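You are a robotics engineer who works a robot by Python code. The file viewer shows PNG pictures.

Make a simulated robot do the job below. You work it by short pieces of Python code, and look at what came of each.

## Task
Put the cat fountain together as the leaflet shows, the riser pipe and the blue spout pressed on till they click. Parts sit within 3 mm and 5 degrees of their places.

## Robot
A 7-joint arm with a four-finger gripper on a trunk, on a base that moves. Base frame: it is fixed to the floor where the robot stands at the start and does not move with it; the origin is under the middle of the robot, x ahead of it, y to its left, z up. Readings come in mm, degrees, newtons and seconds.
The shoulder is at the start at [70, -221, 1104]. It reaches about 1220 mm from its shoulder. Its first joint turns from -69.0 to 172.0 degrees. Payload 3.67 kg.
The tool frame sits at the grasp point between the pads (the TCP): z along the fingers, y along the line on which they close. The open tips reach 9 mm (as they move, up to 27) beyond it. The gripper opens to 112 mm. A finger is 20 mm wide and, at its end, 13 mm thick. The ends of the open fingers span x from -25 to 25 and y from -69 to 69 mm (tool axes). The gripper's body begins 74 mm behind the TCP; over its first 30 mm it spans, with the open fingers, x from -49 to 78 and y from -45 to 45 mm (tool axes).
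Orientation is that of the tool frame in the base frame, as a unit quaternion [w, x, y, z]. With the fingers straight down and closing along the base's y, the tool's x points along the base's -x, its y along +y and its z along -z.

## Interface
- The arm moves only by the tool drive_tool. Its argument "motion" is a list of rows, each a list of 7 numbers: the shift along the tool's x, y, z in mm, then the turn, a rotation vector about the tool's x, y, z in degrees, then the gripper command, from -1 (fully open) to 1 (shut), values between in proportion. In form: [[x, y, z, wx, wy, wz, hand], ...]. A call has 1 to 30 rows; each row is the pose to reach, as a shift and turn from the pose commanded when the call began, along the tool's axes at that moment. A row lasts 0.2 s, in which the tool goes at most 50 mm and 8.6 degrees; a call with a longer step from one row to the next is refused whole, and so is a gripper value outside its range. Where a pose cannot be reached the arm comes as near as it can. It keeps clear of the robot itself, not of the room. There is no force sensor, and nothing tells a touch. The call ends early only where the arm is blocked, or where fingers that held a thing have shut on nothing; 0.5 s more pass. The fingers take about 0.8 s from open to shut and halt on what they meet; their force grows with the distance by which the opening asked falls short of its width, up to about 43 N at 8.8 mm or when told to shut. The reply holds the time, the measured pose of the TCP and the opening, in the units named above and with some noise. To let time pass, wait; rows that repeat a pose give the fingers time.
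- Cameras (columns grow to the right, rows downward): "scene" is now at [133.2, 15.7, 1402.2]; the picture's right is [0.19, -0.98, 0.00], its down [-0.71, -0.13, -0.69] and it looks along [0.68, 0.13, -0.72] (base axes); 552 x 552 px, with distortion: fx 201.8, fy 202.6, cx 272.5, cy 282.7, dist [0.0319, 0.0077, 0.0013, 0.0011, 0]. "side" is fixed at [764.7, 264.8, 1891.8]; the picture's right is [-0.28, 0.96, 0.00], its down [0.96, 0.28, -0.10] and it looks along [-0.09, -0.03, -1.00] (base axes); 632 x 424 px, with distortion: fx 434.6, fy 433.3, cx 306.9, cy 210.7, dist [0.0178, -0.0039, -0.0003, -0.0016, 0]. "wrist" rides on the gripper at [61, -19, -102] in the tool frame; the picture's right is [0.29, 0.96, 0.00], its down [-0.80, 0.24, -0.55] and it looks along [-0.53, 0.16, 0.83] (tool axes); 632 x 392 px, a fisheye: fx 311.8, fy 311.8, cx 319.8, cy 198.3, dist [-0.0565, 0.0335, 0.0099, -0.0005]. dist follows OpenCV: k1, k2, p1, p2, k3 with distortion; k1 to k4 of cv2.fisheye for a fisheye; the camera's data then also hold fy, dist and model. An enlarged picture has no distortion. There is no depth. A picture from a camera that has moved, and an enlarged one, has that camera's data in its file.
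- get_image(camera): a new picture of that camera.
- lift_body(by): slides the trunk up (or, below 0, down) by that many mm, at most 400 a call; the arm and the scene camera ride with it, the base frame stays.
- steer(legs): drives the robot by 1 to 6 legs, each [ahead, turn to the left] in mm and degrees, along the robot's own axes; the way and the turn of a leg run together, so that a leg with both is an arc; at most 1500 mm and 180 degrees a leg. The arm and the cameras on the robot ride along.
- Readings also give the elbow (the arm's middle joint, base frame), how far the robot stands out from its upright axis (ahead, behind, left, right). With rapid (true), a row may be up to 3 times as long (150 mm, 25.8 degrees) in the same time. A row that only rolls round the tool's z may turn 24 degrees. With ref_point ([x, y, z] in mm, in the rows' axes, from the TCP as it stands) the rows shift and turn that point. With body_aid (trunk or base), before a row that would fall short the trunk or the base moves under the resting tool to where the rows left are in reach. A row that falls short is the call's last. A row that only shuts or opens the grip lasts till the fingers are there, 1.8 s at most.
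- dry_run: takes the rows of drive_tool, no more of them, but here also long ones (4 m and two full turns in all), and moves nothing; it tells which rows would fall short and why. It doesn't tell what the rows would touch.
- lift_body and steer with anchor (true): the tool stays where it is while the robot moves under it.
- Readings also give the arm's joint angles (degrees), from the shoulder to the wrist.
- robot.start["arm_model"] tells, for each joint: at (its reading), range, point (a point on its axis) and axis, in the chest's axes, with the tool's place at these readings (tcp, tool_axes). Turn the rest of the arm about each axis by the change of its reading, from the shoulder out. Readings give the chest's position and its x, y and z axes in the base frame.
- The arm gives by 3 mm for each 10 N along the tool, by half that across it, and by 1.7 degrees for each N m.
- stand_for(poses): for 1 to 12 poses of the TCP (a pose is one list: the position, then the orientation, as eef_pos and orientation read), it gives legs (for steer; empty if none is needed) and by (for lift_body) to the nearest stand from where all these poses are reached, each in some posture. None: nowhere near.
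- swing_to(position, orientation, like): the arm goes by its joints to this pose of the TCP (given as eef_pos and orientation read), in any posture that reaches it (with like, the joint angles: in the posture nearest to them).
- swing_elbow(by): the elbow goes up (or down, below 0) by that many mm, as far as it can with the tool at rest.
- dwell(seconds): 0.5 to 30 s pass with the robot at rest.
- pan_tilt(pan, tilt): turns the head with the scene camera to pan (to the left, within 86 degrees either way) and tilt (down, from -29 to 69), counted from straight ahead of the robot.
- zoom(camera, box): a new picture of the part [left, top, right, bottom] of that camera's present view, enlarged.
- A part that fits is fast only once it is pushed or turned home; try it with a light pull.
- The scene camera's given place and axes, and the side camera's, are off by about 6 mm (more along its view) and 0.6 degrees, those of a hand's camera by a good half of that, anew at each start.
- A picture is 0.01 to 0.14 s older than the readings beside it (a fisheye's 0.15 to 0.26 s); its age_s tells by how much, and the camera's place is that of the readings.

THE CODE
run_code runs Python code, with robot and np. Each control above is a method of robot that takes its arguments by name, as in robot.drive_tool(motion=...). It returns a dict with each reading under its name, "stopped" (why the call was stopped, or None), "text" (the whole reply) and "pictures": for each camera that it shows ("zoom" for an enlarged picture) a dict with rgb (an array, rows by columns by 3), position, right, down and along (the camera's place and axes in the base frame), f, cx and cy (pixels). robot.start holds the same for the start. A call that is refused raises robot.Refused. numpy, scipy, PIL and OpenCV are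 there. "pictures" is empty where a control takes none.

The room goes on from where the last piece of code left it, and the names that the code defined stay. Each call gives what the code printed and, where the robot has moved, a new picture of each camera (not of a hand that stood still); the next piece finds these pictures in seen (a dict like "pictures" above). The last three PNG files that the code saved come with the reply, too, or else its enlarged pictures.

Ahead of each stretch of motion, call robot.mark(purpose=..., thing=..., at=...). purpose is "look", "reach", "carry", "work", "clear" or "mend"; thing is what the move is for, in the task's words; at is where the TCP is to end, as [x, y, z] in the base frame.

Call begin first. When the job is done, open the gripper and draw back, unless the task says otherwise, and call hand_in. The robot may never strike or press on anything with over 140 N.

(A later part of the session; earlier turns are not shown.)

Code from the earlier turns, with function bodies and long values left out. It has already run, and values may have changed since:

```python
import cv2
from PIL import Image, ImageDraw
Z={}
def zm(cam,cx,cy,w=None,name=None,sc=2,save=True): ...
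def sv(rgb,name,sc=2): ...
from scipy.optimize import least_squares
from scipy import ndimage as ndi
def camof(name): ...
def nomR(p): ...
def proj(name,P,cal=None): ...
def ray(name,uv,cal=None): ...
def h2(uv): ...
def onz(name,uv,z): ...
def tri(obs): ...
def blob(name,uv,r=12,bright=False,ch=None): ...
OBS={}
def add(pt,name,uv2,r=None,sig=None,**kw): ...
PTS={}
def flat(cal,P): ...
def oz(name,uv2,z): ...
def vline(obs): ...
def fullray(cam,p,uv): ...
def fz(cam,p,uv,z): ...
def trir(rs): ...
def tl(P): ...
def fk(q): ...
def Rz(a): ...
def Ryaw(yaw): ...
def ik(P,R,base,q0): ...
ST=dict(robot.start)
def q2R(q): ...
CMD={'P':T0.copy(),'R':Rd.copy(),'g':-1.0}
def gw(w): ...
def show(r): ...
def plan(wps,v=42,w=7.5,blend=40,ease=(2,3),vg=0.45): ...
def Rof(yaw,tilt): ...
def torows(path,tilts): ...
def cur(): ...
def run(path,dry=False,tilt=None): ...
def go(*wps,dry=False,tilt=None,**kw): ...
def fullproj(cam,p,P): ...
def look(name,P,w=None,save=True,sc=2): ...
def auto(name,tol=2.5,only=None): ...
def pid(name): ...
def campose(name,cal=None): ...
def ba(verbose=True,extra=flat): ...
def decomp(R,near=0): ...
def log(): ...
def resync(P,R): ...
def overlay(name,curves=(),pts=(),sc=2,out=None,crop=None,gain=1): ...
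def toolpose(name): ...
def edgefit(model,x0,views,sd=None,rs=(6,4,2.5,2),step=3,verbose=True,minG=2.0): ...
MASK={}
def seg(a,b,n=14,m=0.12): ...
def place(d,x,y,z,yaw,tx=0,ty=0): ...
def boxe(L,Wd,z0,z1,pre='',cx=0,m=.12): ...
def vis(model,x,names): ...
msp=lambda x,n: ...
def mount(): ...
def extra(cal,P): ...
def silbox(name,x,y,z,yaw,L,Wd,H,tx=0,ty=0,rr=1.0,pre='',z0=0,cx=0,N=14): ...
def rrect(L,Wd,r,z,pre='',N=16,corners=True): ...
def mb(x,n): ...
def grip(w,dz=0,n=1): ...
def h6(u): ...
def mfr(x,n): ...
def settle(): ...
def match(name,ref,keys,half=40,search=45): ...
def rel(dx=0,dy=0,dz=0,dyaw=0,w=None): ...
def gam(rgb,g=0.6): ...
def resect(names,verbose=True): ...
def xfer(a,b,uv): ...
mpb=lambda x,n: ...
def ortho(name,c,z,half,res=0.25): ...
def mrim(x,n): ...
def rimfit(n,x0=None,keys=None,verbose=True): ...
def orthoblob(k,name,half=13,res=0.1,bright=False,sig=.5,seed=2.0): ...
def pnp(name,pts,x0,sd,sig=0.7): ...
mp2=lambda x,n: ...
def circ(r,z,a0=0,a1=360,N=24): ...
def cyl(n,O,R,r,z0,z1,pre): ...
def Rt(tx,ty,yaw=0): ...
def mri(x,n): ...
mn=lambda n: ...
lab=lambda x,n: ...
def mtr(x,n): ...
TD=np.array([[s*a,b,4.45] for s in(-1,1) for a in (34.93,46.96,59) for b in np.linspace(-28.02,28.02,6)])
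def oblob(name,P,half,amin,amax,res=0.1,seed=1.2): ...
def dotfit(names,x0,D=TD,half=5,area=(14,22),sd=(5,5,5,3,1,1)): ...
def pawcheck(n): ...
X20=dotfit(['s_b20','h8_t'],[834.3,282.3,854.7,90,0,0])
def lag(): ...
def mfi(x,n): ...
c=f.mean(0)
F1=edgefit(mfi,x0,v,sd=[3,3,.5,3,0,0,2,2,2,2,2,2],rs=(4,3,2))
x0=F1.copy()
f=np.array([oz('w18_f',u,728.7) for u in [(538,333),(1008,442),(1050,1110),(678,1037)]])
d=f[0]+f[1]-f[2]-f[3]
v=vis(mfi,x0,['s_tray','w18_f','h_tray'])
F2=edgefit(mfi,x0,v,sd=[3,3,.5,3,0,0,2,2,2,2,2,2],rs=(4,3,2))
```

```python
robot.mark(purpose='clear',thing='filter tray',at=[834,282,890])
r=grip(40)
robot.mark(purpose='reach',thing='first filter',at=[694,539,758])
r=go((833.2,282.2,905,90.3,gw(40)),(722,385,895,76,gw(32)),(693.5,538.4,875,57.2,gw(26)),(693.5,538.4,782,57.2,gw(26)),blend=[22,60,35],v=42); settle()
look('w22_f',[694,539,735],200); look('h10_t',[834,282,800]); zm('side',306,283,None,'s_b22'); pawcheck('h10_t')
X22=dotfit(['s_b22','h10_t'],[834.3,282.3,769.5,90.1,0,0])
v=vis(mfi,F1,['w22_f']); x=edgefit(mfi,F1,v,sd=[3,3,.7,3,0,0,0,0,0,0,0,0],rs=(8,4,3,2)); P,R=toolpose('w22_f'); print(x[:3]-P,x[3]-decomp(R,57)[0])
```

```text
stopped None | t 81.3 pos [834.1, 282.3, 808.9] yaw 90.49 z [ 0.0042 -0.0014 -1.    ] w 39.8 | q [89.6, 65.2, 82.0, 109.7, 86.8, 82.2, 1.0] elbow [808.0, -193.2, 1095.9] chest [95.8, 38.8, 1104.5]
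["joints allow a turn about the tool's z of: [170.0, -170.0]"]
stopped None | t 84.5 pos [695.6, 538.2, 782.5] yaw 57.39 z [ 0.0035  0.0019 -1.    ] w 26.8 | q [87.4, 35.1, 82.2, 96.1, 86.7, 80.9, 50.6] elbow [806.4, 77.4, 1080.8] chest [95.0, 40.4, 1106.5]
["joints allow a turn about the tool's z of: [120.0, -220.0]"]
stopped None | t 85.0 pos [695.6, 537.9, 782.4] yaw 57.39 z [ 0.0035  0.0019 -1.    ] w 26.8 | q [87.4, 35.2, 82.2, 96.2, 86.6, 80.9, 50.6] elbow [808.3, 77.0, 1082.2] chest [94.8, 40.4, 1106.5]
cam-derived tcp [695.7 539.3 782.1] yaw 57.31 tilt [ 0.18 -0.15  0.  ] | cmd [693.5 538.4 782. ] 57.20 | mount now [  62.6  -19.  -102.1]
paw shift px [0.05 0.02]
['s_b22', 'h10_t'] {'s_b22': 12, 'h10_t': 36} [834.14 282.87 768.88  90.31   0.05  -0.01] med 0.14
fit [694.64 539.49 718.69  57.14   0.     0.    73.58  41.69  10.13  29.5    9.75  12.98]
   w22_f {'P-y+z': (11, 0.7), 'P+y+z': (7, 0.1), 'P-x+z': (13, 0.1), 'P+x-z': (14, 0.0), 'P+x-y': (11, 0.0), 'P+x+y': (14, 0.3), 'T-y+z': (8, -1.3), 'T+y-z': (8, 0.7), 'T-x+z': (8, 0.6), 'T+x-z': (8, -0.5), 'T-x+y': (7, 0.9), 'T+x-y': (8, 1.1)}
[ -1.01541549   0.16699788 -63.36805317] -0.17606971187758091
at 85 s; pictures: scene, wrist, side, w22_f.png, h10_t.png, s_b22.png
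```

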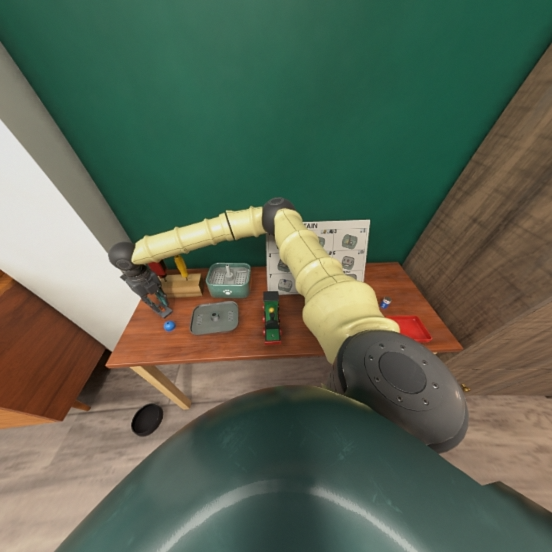

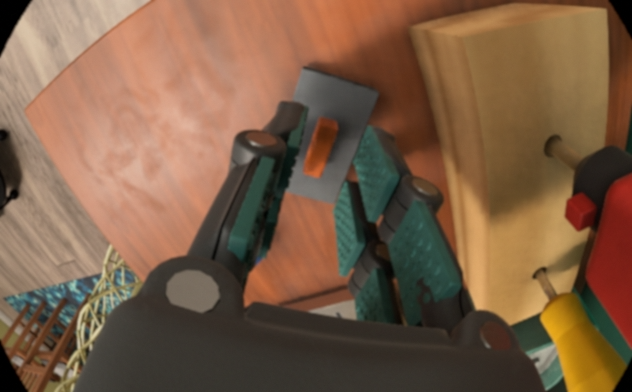

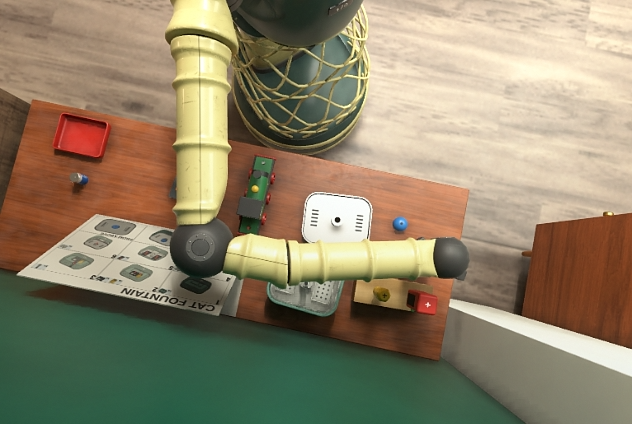

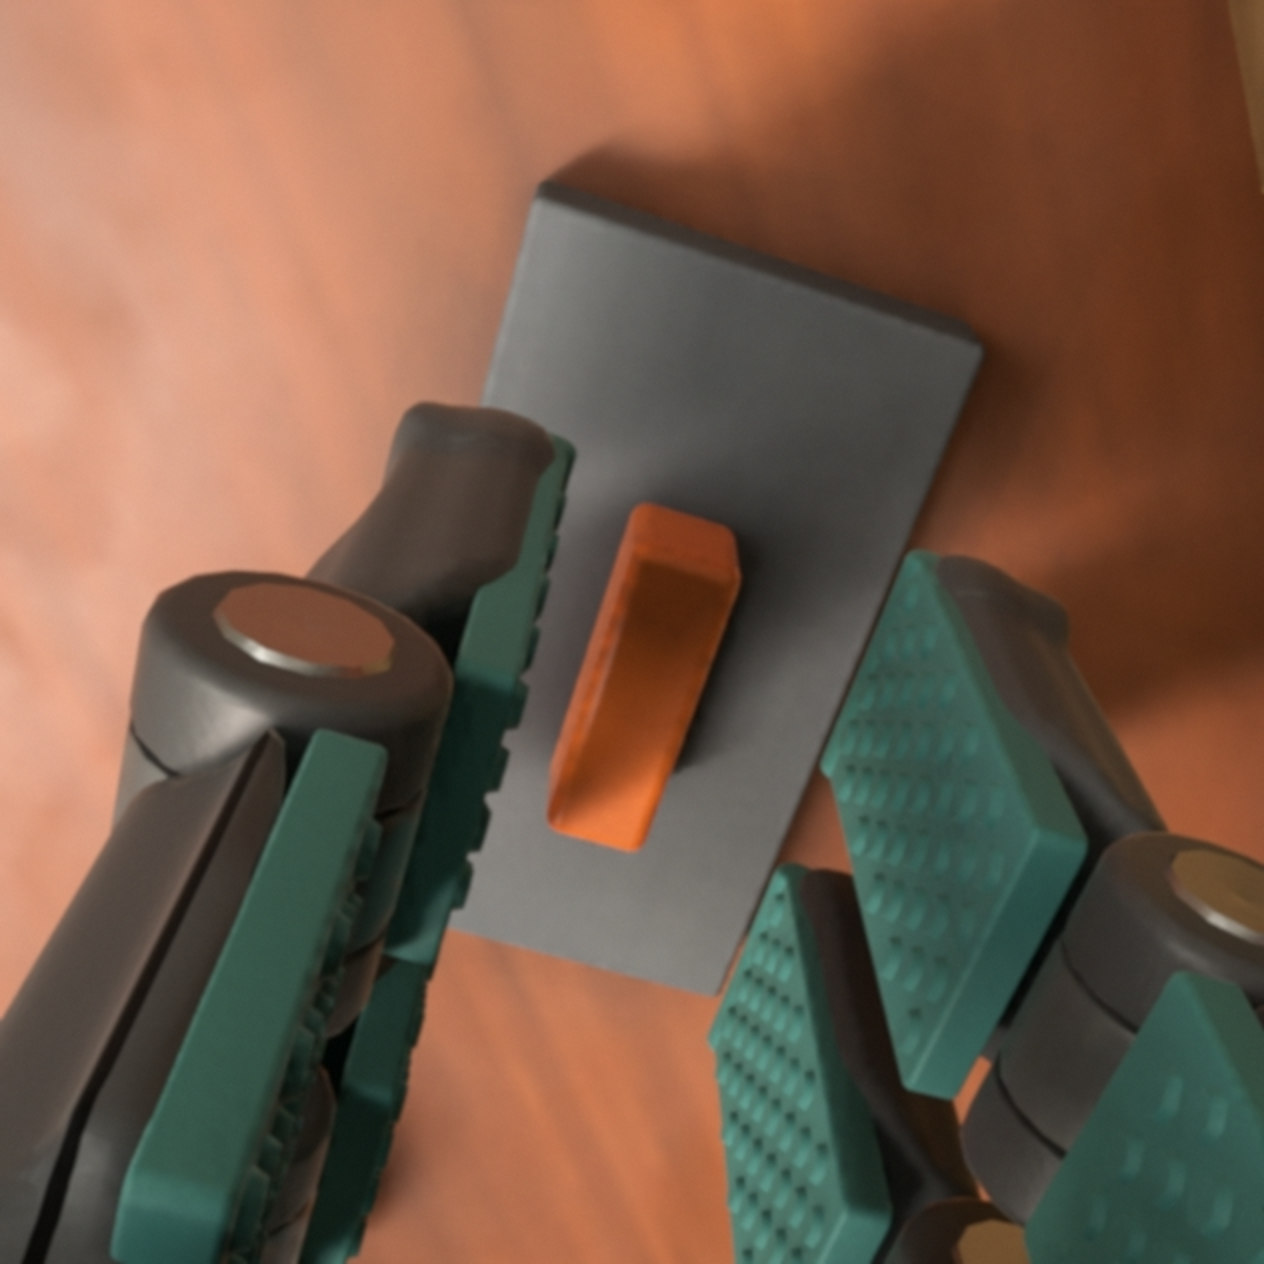

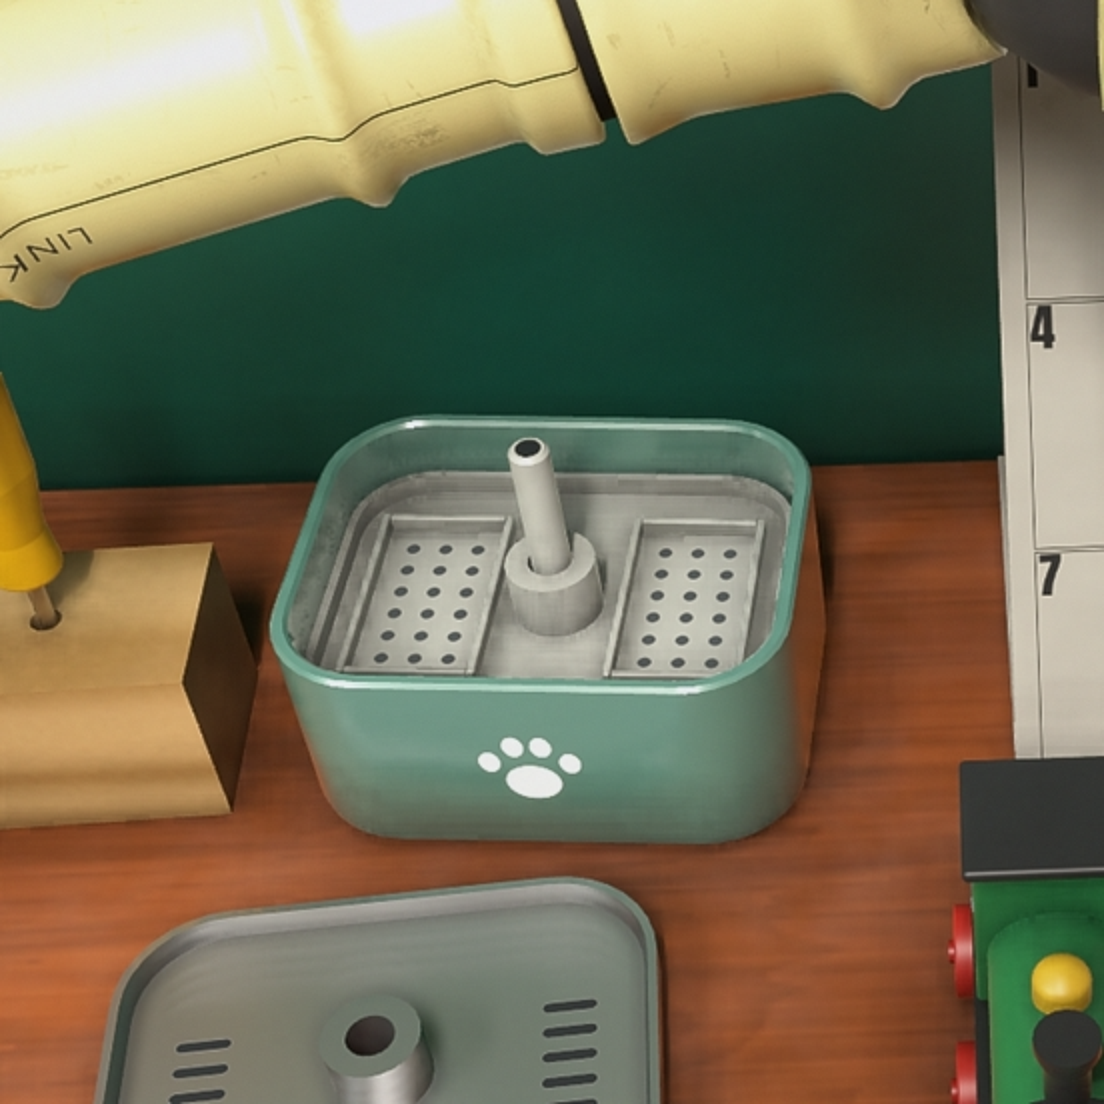

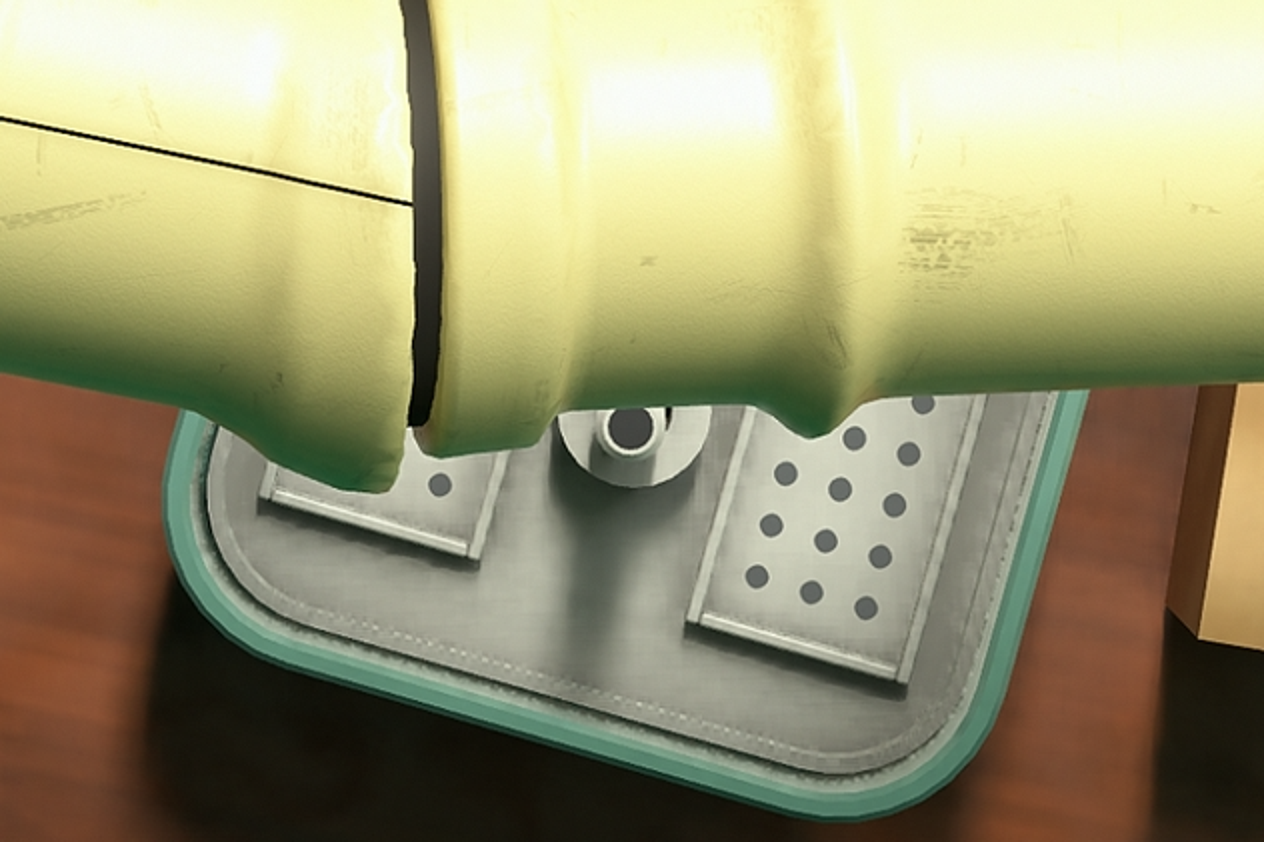

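```python
r=run([rel(-.6,.1,-6,-.1,24),rel(-1,.15,-15,-.15,21),rel(-1,.15,-22,-.15,21),rel(-1,.15,-24,-.15,21)])
r=grip(2); log()
if 6<ST['gripper_width']<14:
    PK=[X22[:3]+Rz(X22[3])@[s*47,0,4] for s in (1,-1)]; print(PK)
    robot.mark(purpose='carry',thing='first filter',at=[833.9,329.9,812])
    g=CMD['g']
    r=go((692,533,880,55,g),(728,372,885,15,g),(833.2,329.6,880,0.3,g),(833.2,329.6,828,0.3,g),blend=[45,60,25],v=40,ease=(3,3)); settle()
    look('w23_f',[834,320,790],260); look('h11_t',[834,300,800]); zm('side',306,283,None,'s_b23'); pawcheck('h11_t')
```

```text
stopped None | t 86.2 pos [694.2, 538.0, 757.0] yaw 56.87 z [ 0.0035  0.0019 -1.    ] w 20.9 | q [85.6, 34.9, 82.1, 95.5, 85.1, 79.9, 51.0] elbow [803.9, 78.6, 1064.6] chest [94.8, 40.2, 1104.8]
["joints allow a turn about the tool's z of: [120.0, -220.0]"]
stopped None | t 86.8 pos [695.2, 539.1, 757.4] yaw 56.87 z [ 0.0026  0.0037 -1.    ] w 10.4 | q [85.6, 34.9, 82.1, 95.6, 85.1, 79.9, 51.1] elbow [803.9, 78.6, 1064.6] chest [94.9, 40.2, 1104.8]
["joints allow a turn about the tool's z of: [120.0, -220.0]"]
cam-derived tcp [693.5 538.6 758.6] yaw 56.94 tilt [ 0.14 -0.02  0.  ] | cmd [692.5 538.6 758. ] 57.05 | mount now [  60.3  -19.6 -103.5]
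[array([833.87880002, 329.86969561, 772.87801964]), array([834.39555326, 235.87111602, 772.87801964])]
stopped None | t 90.2 pos [834.9, 329.4, 828.2] yaw 0.34 z [ 0.006  0.002 -1.   ] w 9.8 | q [90.9, 60.0, 82.4, 106.0, 88.2, 83.4, 92.2] elbow [815.5, -146.2, 1106.6] chest [95.4, 40.4, 1106.6]
["joints allow a turn about the tool's z of: [80.0, -260.0]"]
stopped None | t 90.7 pos [834.6, 329.5, 828.5] yaw 0.34 z [ 0.006  0.002 -1.   ] w 9.8 | q [91.0, 60.0, 82.4, 106.0, 88.2, 83.4, 92.2] elbow [815.5, -146.2, 1106.6] chest [95.2, 40.5, 1106.5]
cam-derived tcp [834.6 328.8 828.2] yaw 0.40 tilt [ 0.04 -0.33  0.  ] | cmd [833.2 329.6 828. ] 0.30 | mount now [  61.4  -17.9 -102.1]
paw shift px [ 0.02 -0.13]
at 91 s; pictures: scene, wrist, side, w23_f.png, h11_t.png, s_b23.png
```

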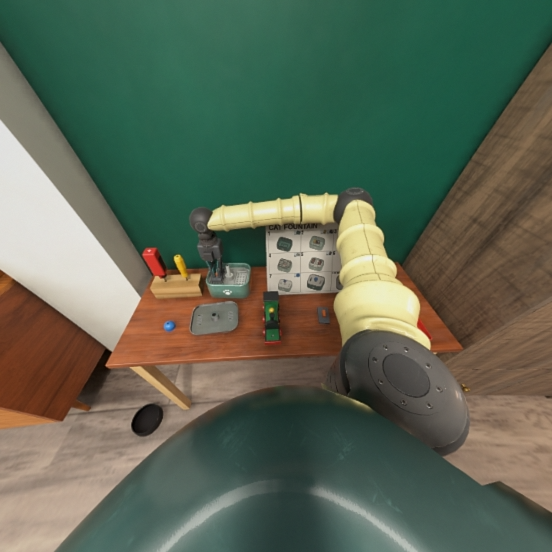

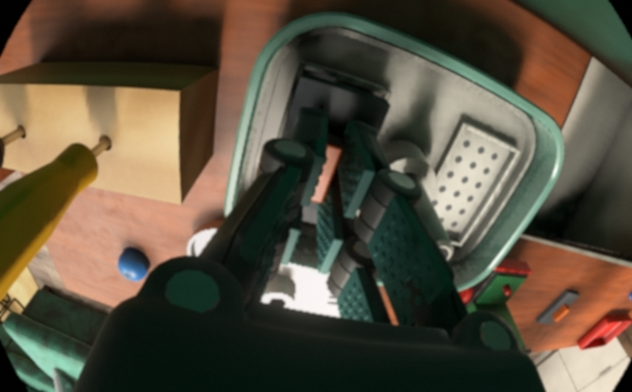

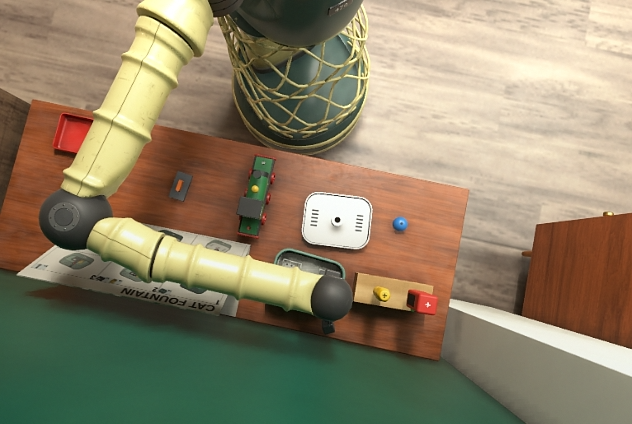

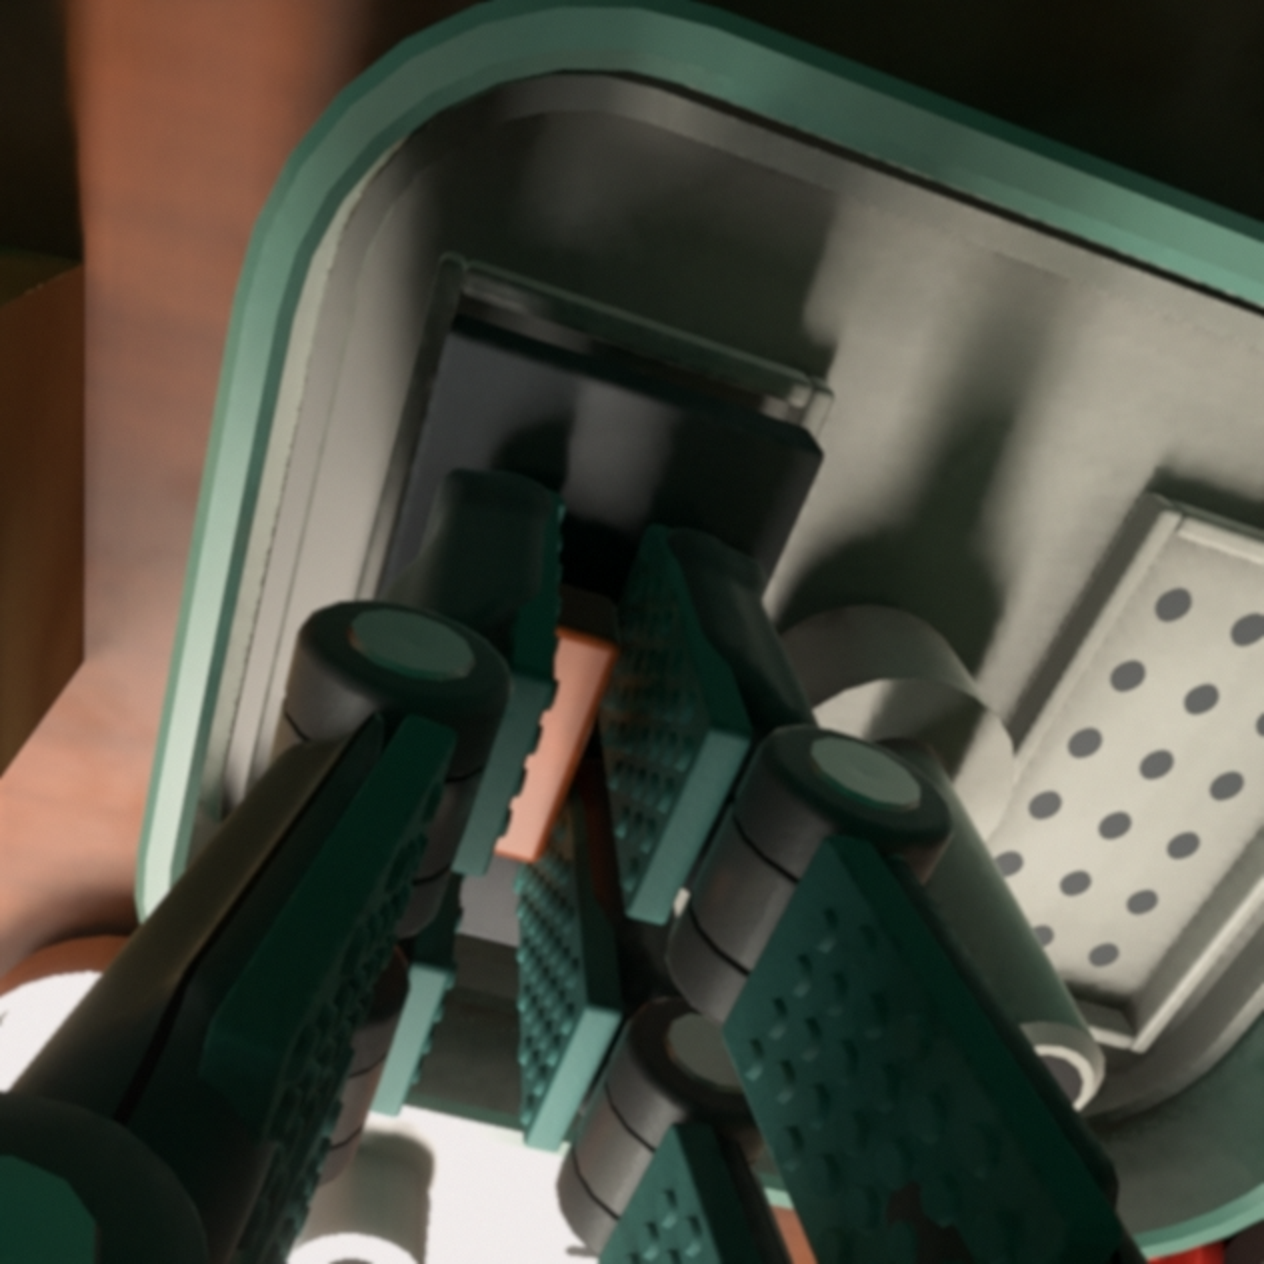

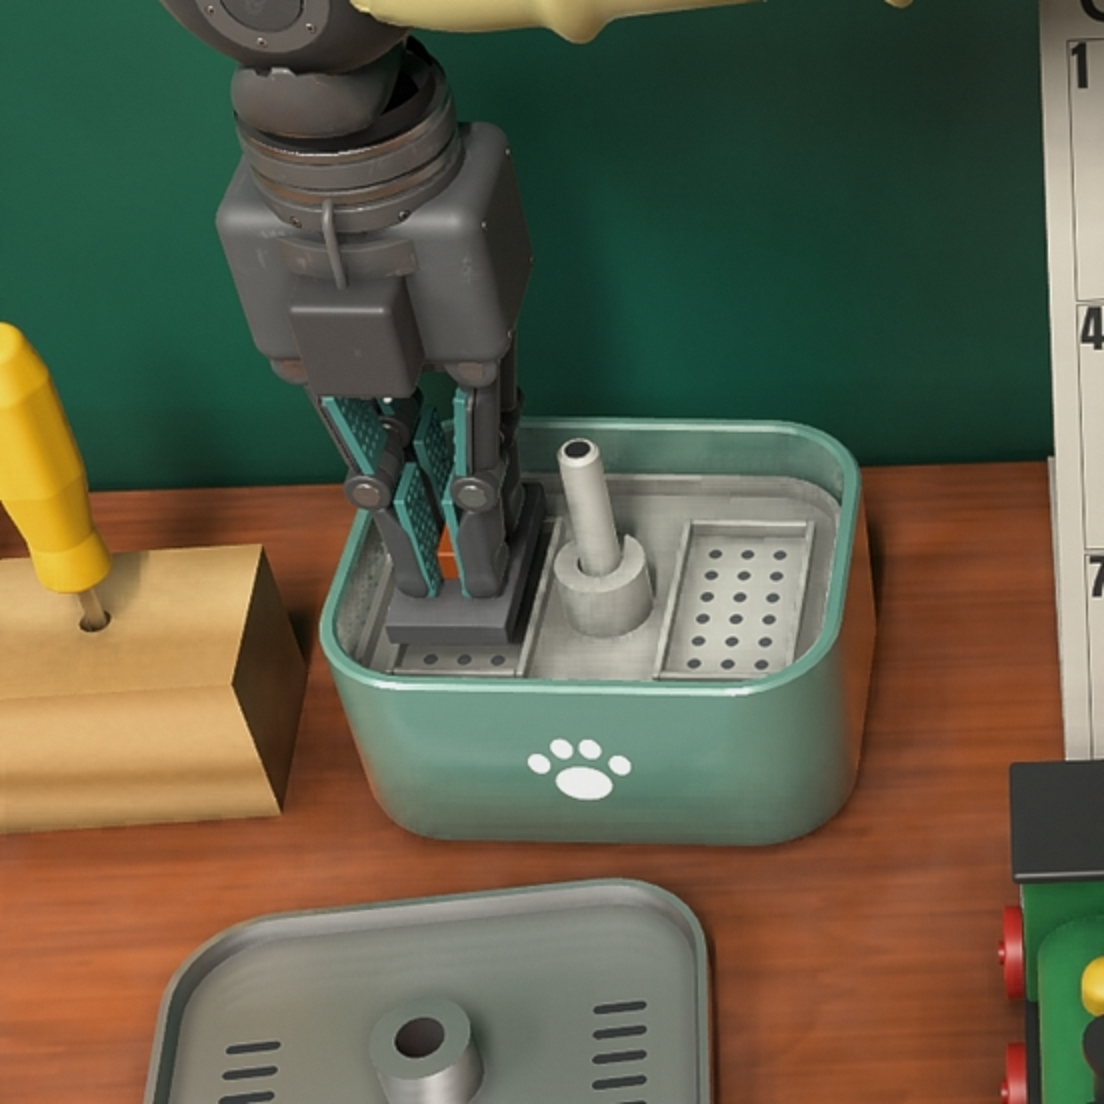

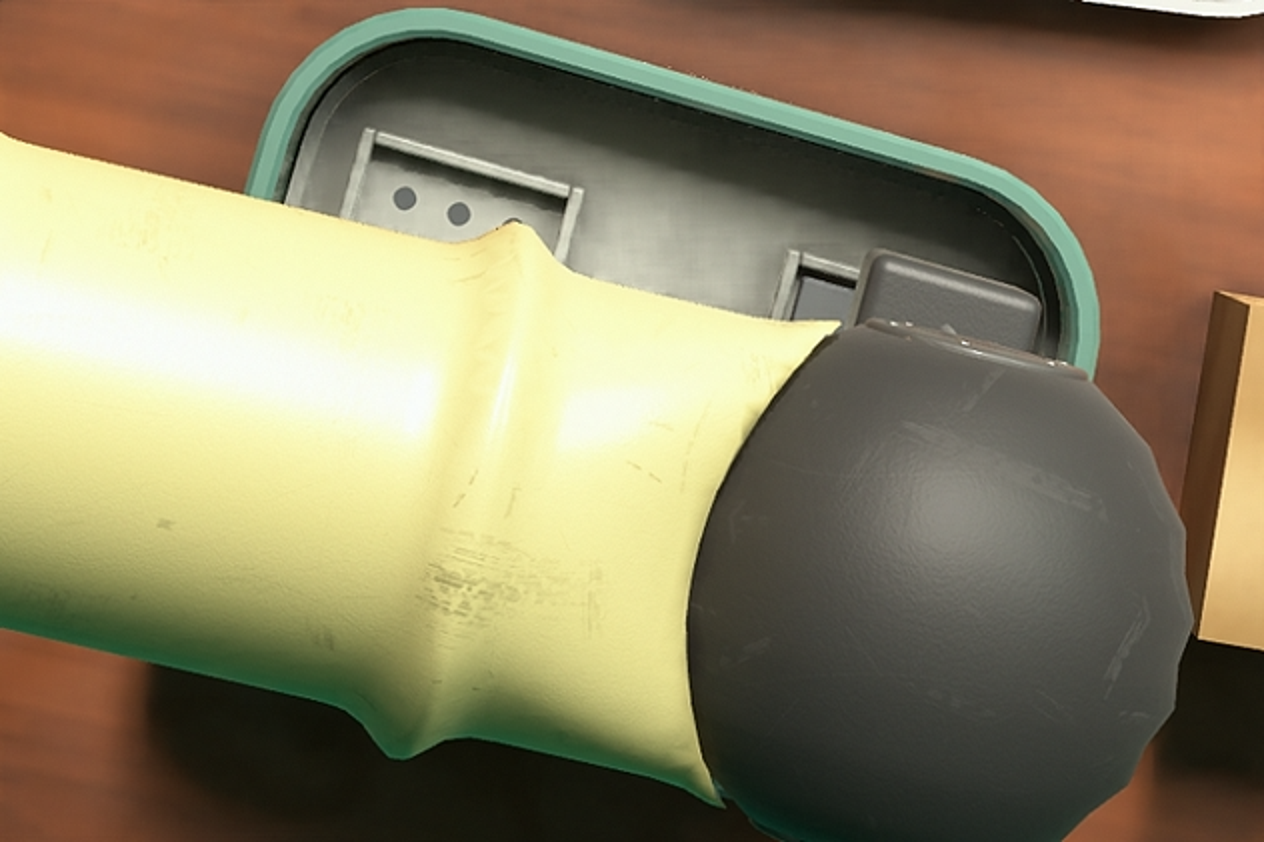

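```python
def trayresect(names,X,which):
    for i,d in enumerate(TD):
        if d[0]*which<0: continue
        k=f'T{i}'; PTS[k]=Rt(0,0,X[3])@d+X[:3]; OBS[k]={}
        for n in names:
            B=oblob(n,PTS[k],5,14,22,seed=1.5)
            if B is not None: OBS[k][n]=(proj(n,B),.7)
    print(sum(len(OBS.get(f'T{i}',{})) for i in range(36))); resect(names)
    for i in range(36): OBS.pop(f'T{i}',None)
look('w23_d',[834,236,773],130,False); look('w23_s',PTS['spout'],None,False); auto('w23_s',4,only=['spout'])
trayresect(['w23_d','w23_s'],X22,-1)
P,R=toolpose('w23_f'); y,t=decomp(R); B=P+R[:,2]*39.3; print(B,y,t)
x0=np.r_[B,y,t[:2],F1[6:]]
MASK['h11_t']=[[(340,380),(525,380),(520,500),(508,598),(400,598),(345,500)]]
MASK['w23_f']=[[(440,470),(570,470),(560,900),(300,900),(385,590),(425,545)],[(650,520),(770,560),(950,820),(900,1100),(515,1100),(515,870)]]
MASK['s_b23']=[[(855,240),(1100,240),(1100,800),(700,800),(700,312),(850,318)]]
G1=edgefit(mfi,x0,{'w23_f':['P+x-z','P-y+z','P+y+z','P+x-y'],'h11_t':['P-x-z','P-y-z','P+x+z','P-x+y','P+x-y'],'s_b23':['P-x+z']},sd=[3,3,.7,1,.2,.2,0,0,0,0,0,0],rs=(4,3,2))
print('to go',PK[0]-G1[:3],X22[3]-90-G1[3])
m=lambda n:{k:v for k,v in mfi(G1,n).items() if k[0]=='P'}
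a=overlay('h11_t',[m('h11_t')],sc=8,crop=(1480,1900,2280,2700),out=False,gain=1.4); b=overlay('w23_f',[m('w23_f')],sc=3,crop=(500,300,1300,1100),out=False,gain=1.8)
Image.fromarray(np.hstack([a,b])).save('a.png')
```

```text
w23_s {'spout': 1.4}
15
w23 [-0.15  1.62  0.59 -0.04  0.01  0.08] cost 2.3 tcp [834.42 330.2  828.85]
[834.64299289 330.20359403 789.55361123] 0.47969262057901574 [-0.00049468 -0.31880695 -0.        ]
fit [834.49 330.36 789.11   0.65  -0.02  -0.34  73.58  41.69  10.13  29.5    9.75  12.98]
   w23_f {'P+x-z': (13, 0.0), 'P-y+z': (2, -0.0), 'P+y+z': (5, 0.2), 'P+x-y': (14, -0.0)}
   h11_t {'P-x-z': (14, 0.1), 'P-y-z': (13, 0.0), 'P+x+z': (2, -0.4), 'P-x+y': (12, -0.1), 'P+x-y': (14, -0.2)}
   s_b23 {'P-x+z': (3, 0.9)}
to go [ -0.60978499  -0.4921187  -16.22994169] -0.33287542225107747
at 91 s; pictures: a.png
```

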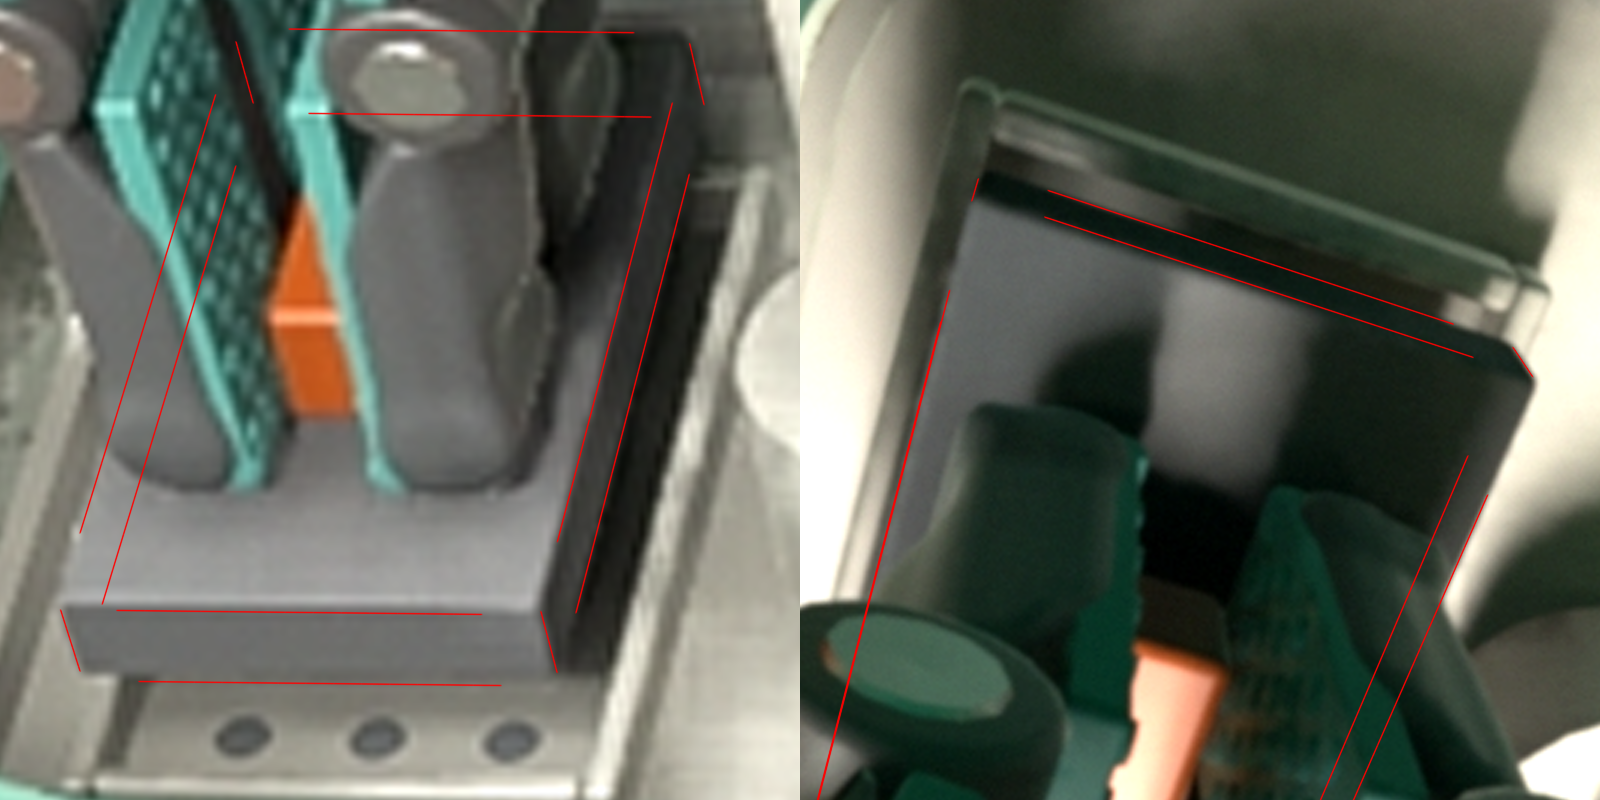

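```python
r=run([rel(-.6*min(1,z/5),-.45*min(1,z/5),-z,-.25*min(1,z/5)) for z in (2.5,6,10,13.5,16,17)]); print(lag()); log()
look('w24_f',[850,330,785],150,False); sv(gam(Z['w24_f']['rgb']),'w24_f',1.5); look('h12_t',[834,300,800],save=False); pawcheck('h12_t')
S1=np.r_[PK[0],X22[3]-90,0,0,F1[6:]]
overlay('h12_t',[{k:v for k,v in mfi(S1,'h12_t').items() if k[0]=='P' and '+z' in k}],sc=8,crop=(1480,2000,2280,2800),out='a',gain=1.4)
```

```text
stopped None | t 92.1 pos [832.9, 328.5, 811.9] yaw -0.11 z [ 0.006  0.002 -1.   ] w 9.8 | q [90.1, 60.0, 81.6, 106.0, 87.4, 82.0, 92.8] elbow [817.2, -145.0, 1103.0] chest [95.1, 40.5, 1106.6]
["joints allow a turn about the tool's z of: [80.0, -260.0]"]
0.8999999999999773
cam-derived tcp [834.6 329.5 812. ] yaw -0.02 tilt [-0.02 -0.28 -0.  ] | cmd [832.6 329.2 811. ] 0.05 | mount now [  63.3  -19.8 -102.4]
paw shift px [-0.04 -0.01]
at 92 s; pictures: scene, wrist, side, w24_f.png, a.png
```

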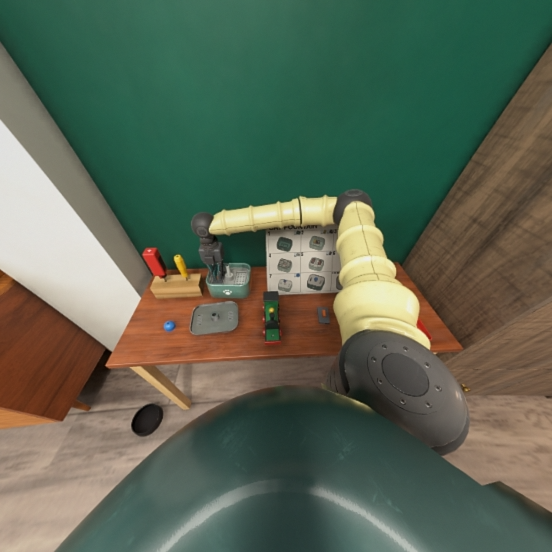

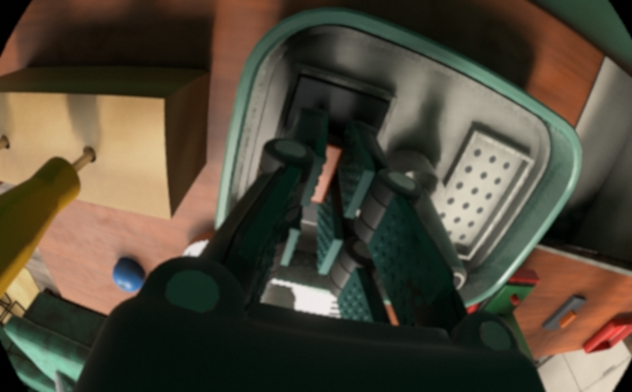

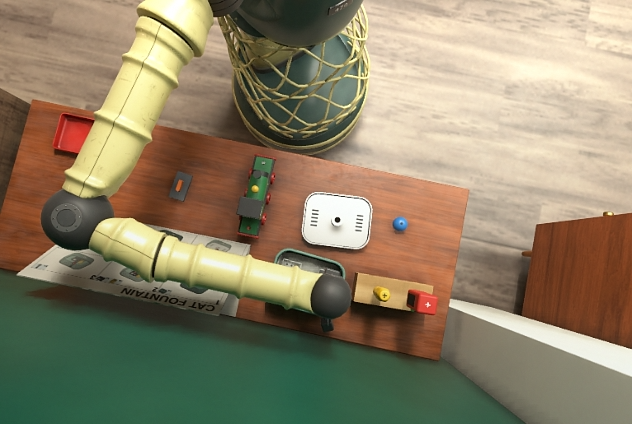

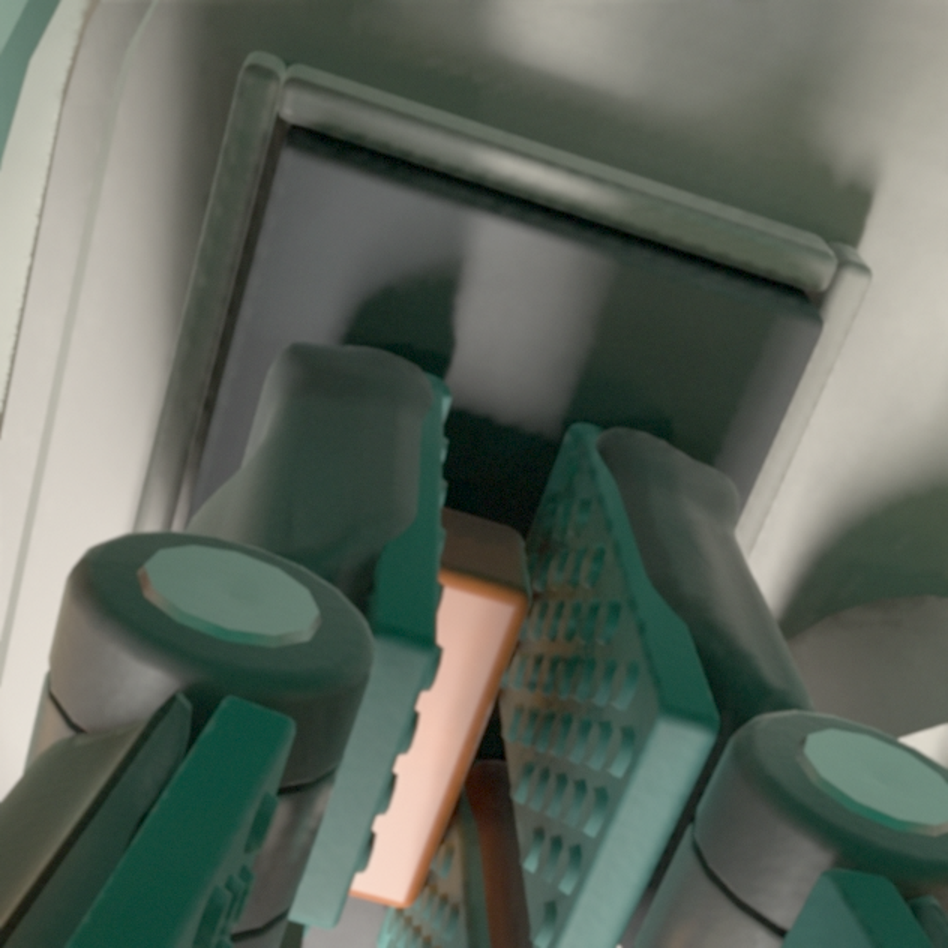

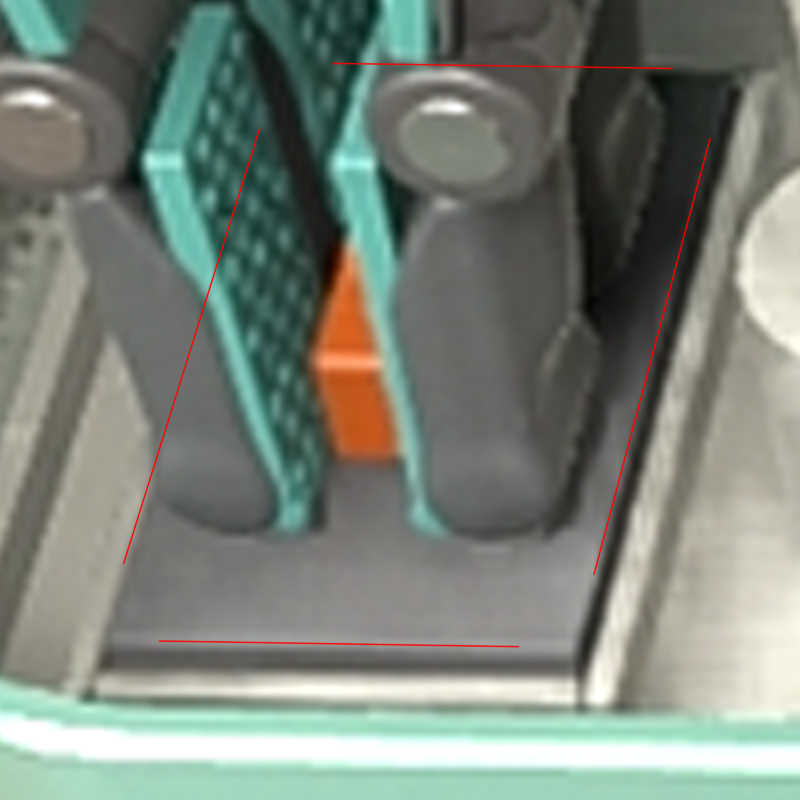

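```python
robot.mark(purpose='clear',thing='first filter',at=[833,329,890])
r=grip(19)
robot.mark(purpose='reach',thing='second filter',at=[687,-111.8,758])
r=go((832,329.5,908,0,gw(19)),(745,70,890,-1.5,gw(26)),(686.3,-112,850,-2.4,gw(26)),(686.3,-112,782,-2.4,gw(26)),blend=[22,60,35],v=42)
if r:
    settle()
    look('w25_f',[687,-112,735],200); look('h13_t',[834,282,800],save=False); zm('side',306,283,None,'s_b25'); pawcheck('h13_t')
    X25=dotfit(['s_b25','h13_t'],X22,D=TD[:18])
    v=vis(mfi,F2,['w25_f']); x=edgefit(mfi,F2,v,sd=[3,3,.7,3,0,0,0,0,0,0,0,0],rs=(8,4,3,2)); P,R=toolpose('w25_f'); print(x[:3]-P,x[3]-decomp(R,0)[0])
```

```text
stopped None | t 92.7 pos [834.2, 328.2, 811.7] yaw -0.11 z [ 0.004  0.002 -1.   ] w 19.3 | q [90.1, 60.0, 81.6, 105.9, 87.5, 82.0, 92.7] elbow [817.2, -145.0, 1103.0] chest [95.2, 40.5, 1106.5]
["joints allow a turn about the tool's z of: [80.0, -260.0]"]
stopped None | t 96.8 pos [686.5, -112.1, 783.6] yaw -2.41 z [ 0.002  0.002 -1.   ] w 24.9 | q [91.5, 118.9, 73.0, 141.7, 77.1, 80.9, 72.8] elbow [495.0, -546.6, 1087.8] chest [93.9, 39.6, 1104.5]
["joints allow a turn about the tool's z of: [100.0, -240.0]"]
stopped None | t 97.3 pos [686.8, -111.9, 783.8] yaw -2.41 z [ 0.002  0.002 -1.   ] w 24.9 | q [91.6, 118.9, 73.0, 141.7, 77.1, 80.9, 72.8] elbow [495.0, -546.6, 1087.8] chest [94.0, 39.7, 1104.5]
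cam-derived tcp [ 687.3 -112.5  783. ] yaw -2.27 tilt [ 0.14 -0.1   0.  ] | cmd [ 686.3 -112.   782. ] -2.40 | mount now [  62.   -18.  -101.5]
paw shift px [0.01 0.03]
['s_b25', 'h13_t'] {'s_b25': 18, 'h13_t': 18} [833.76 282.7  768.92  90.26   0.02  -0.  ] med 0.14
fit [ 687.97 -112.06  719.37   -2.24    0.      0.     73.54   41.63   10.28   29.56    9.58   13.27]
   w25_f {'P-y+z': (10, -0.4), 'P+y+z': (5, 0.2), 'P-x+z': (11, 0.1), 'P+x-z': (14, 0.0), 'P+x-y': (14, -0.1), 'P+x+y': (14, 0.0), 'T-y+z': (8, -0.7), 'T+y-z': (8, 1.1), 'T-x+z': (8, -0.1), 'T+x-z': (8, -0.4), 'T-x+y': (8, -0.1), 'T+x-y': (8, -0.7)}
[  0.62081326   0.43287148 -63.5786672 ] 0.030768032690697833
at 97 s; pictures: scene, wrist, side, w25_f.png, s_b25.png
```

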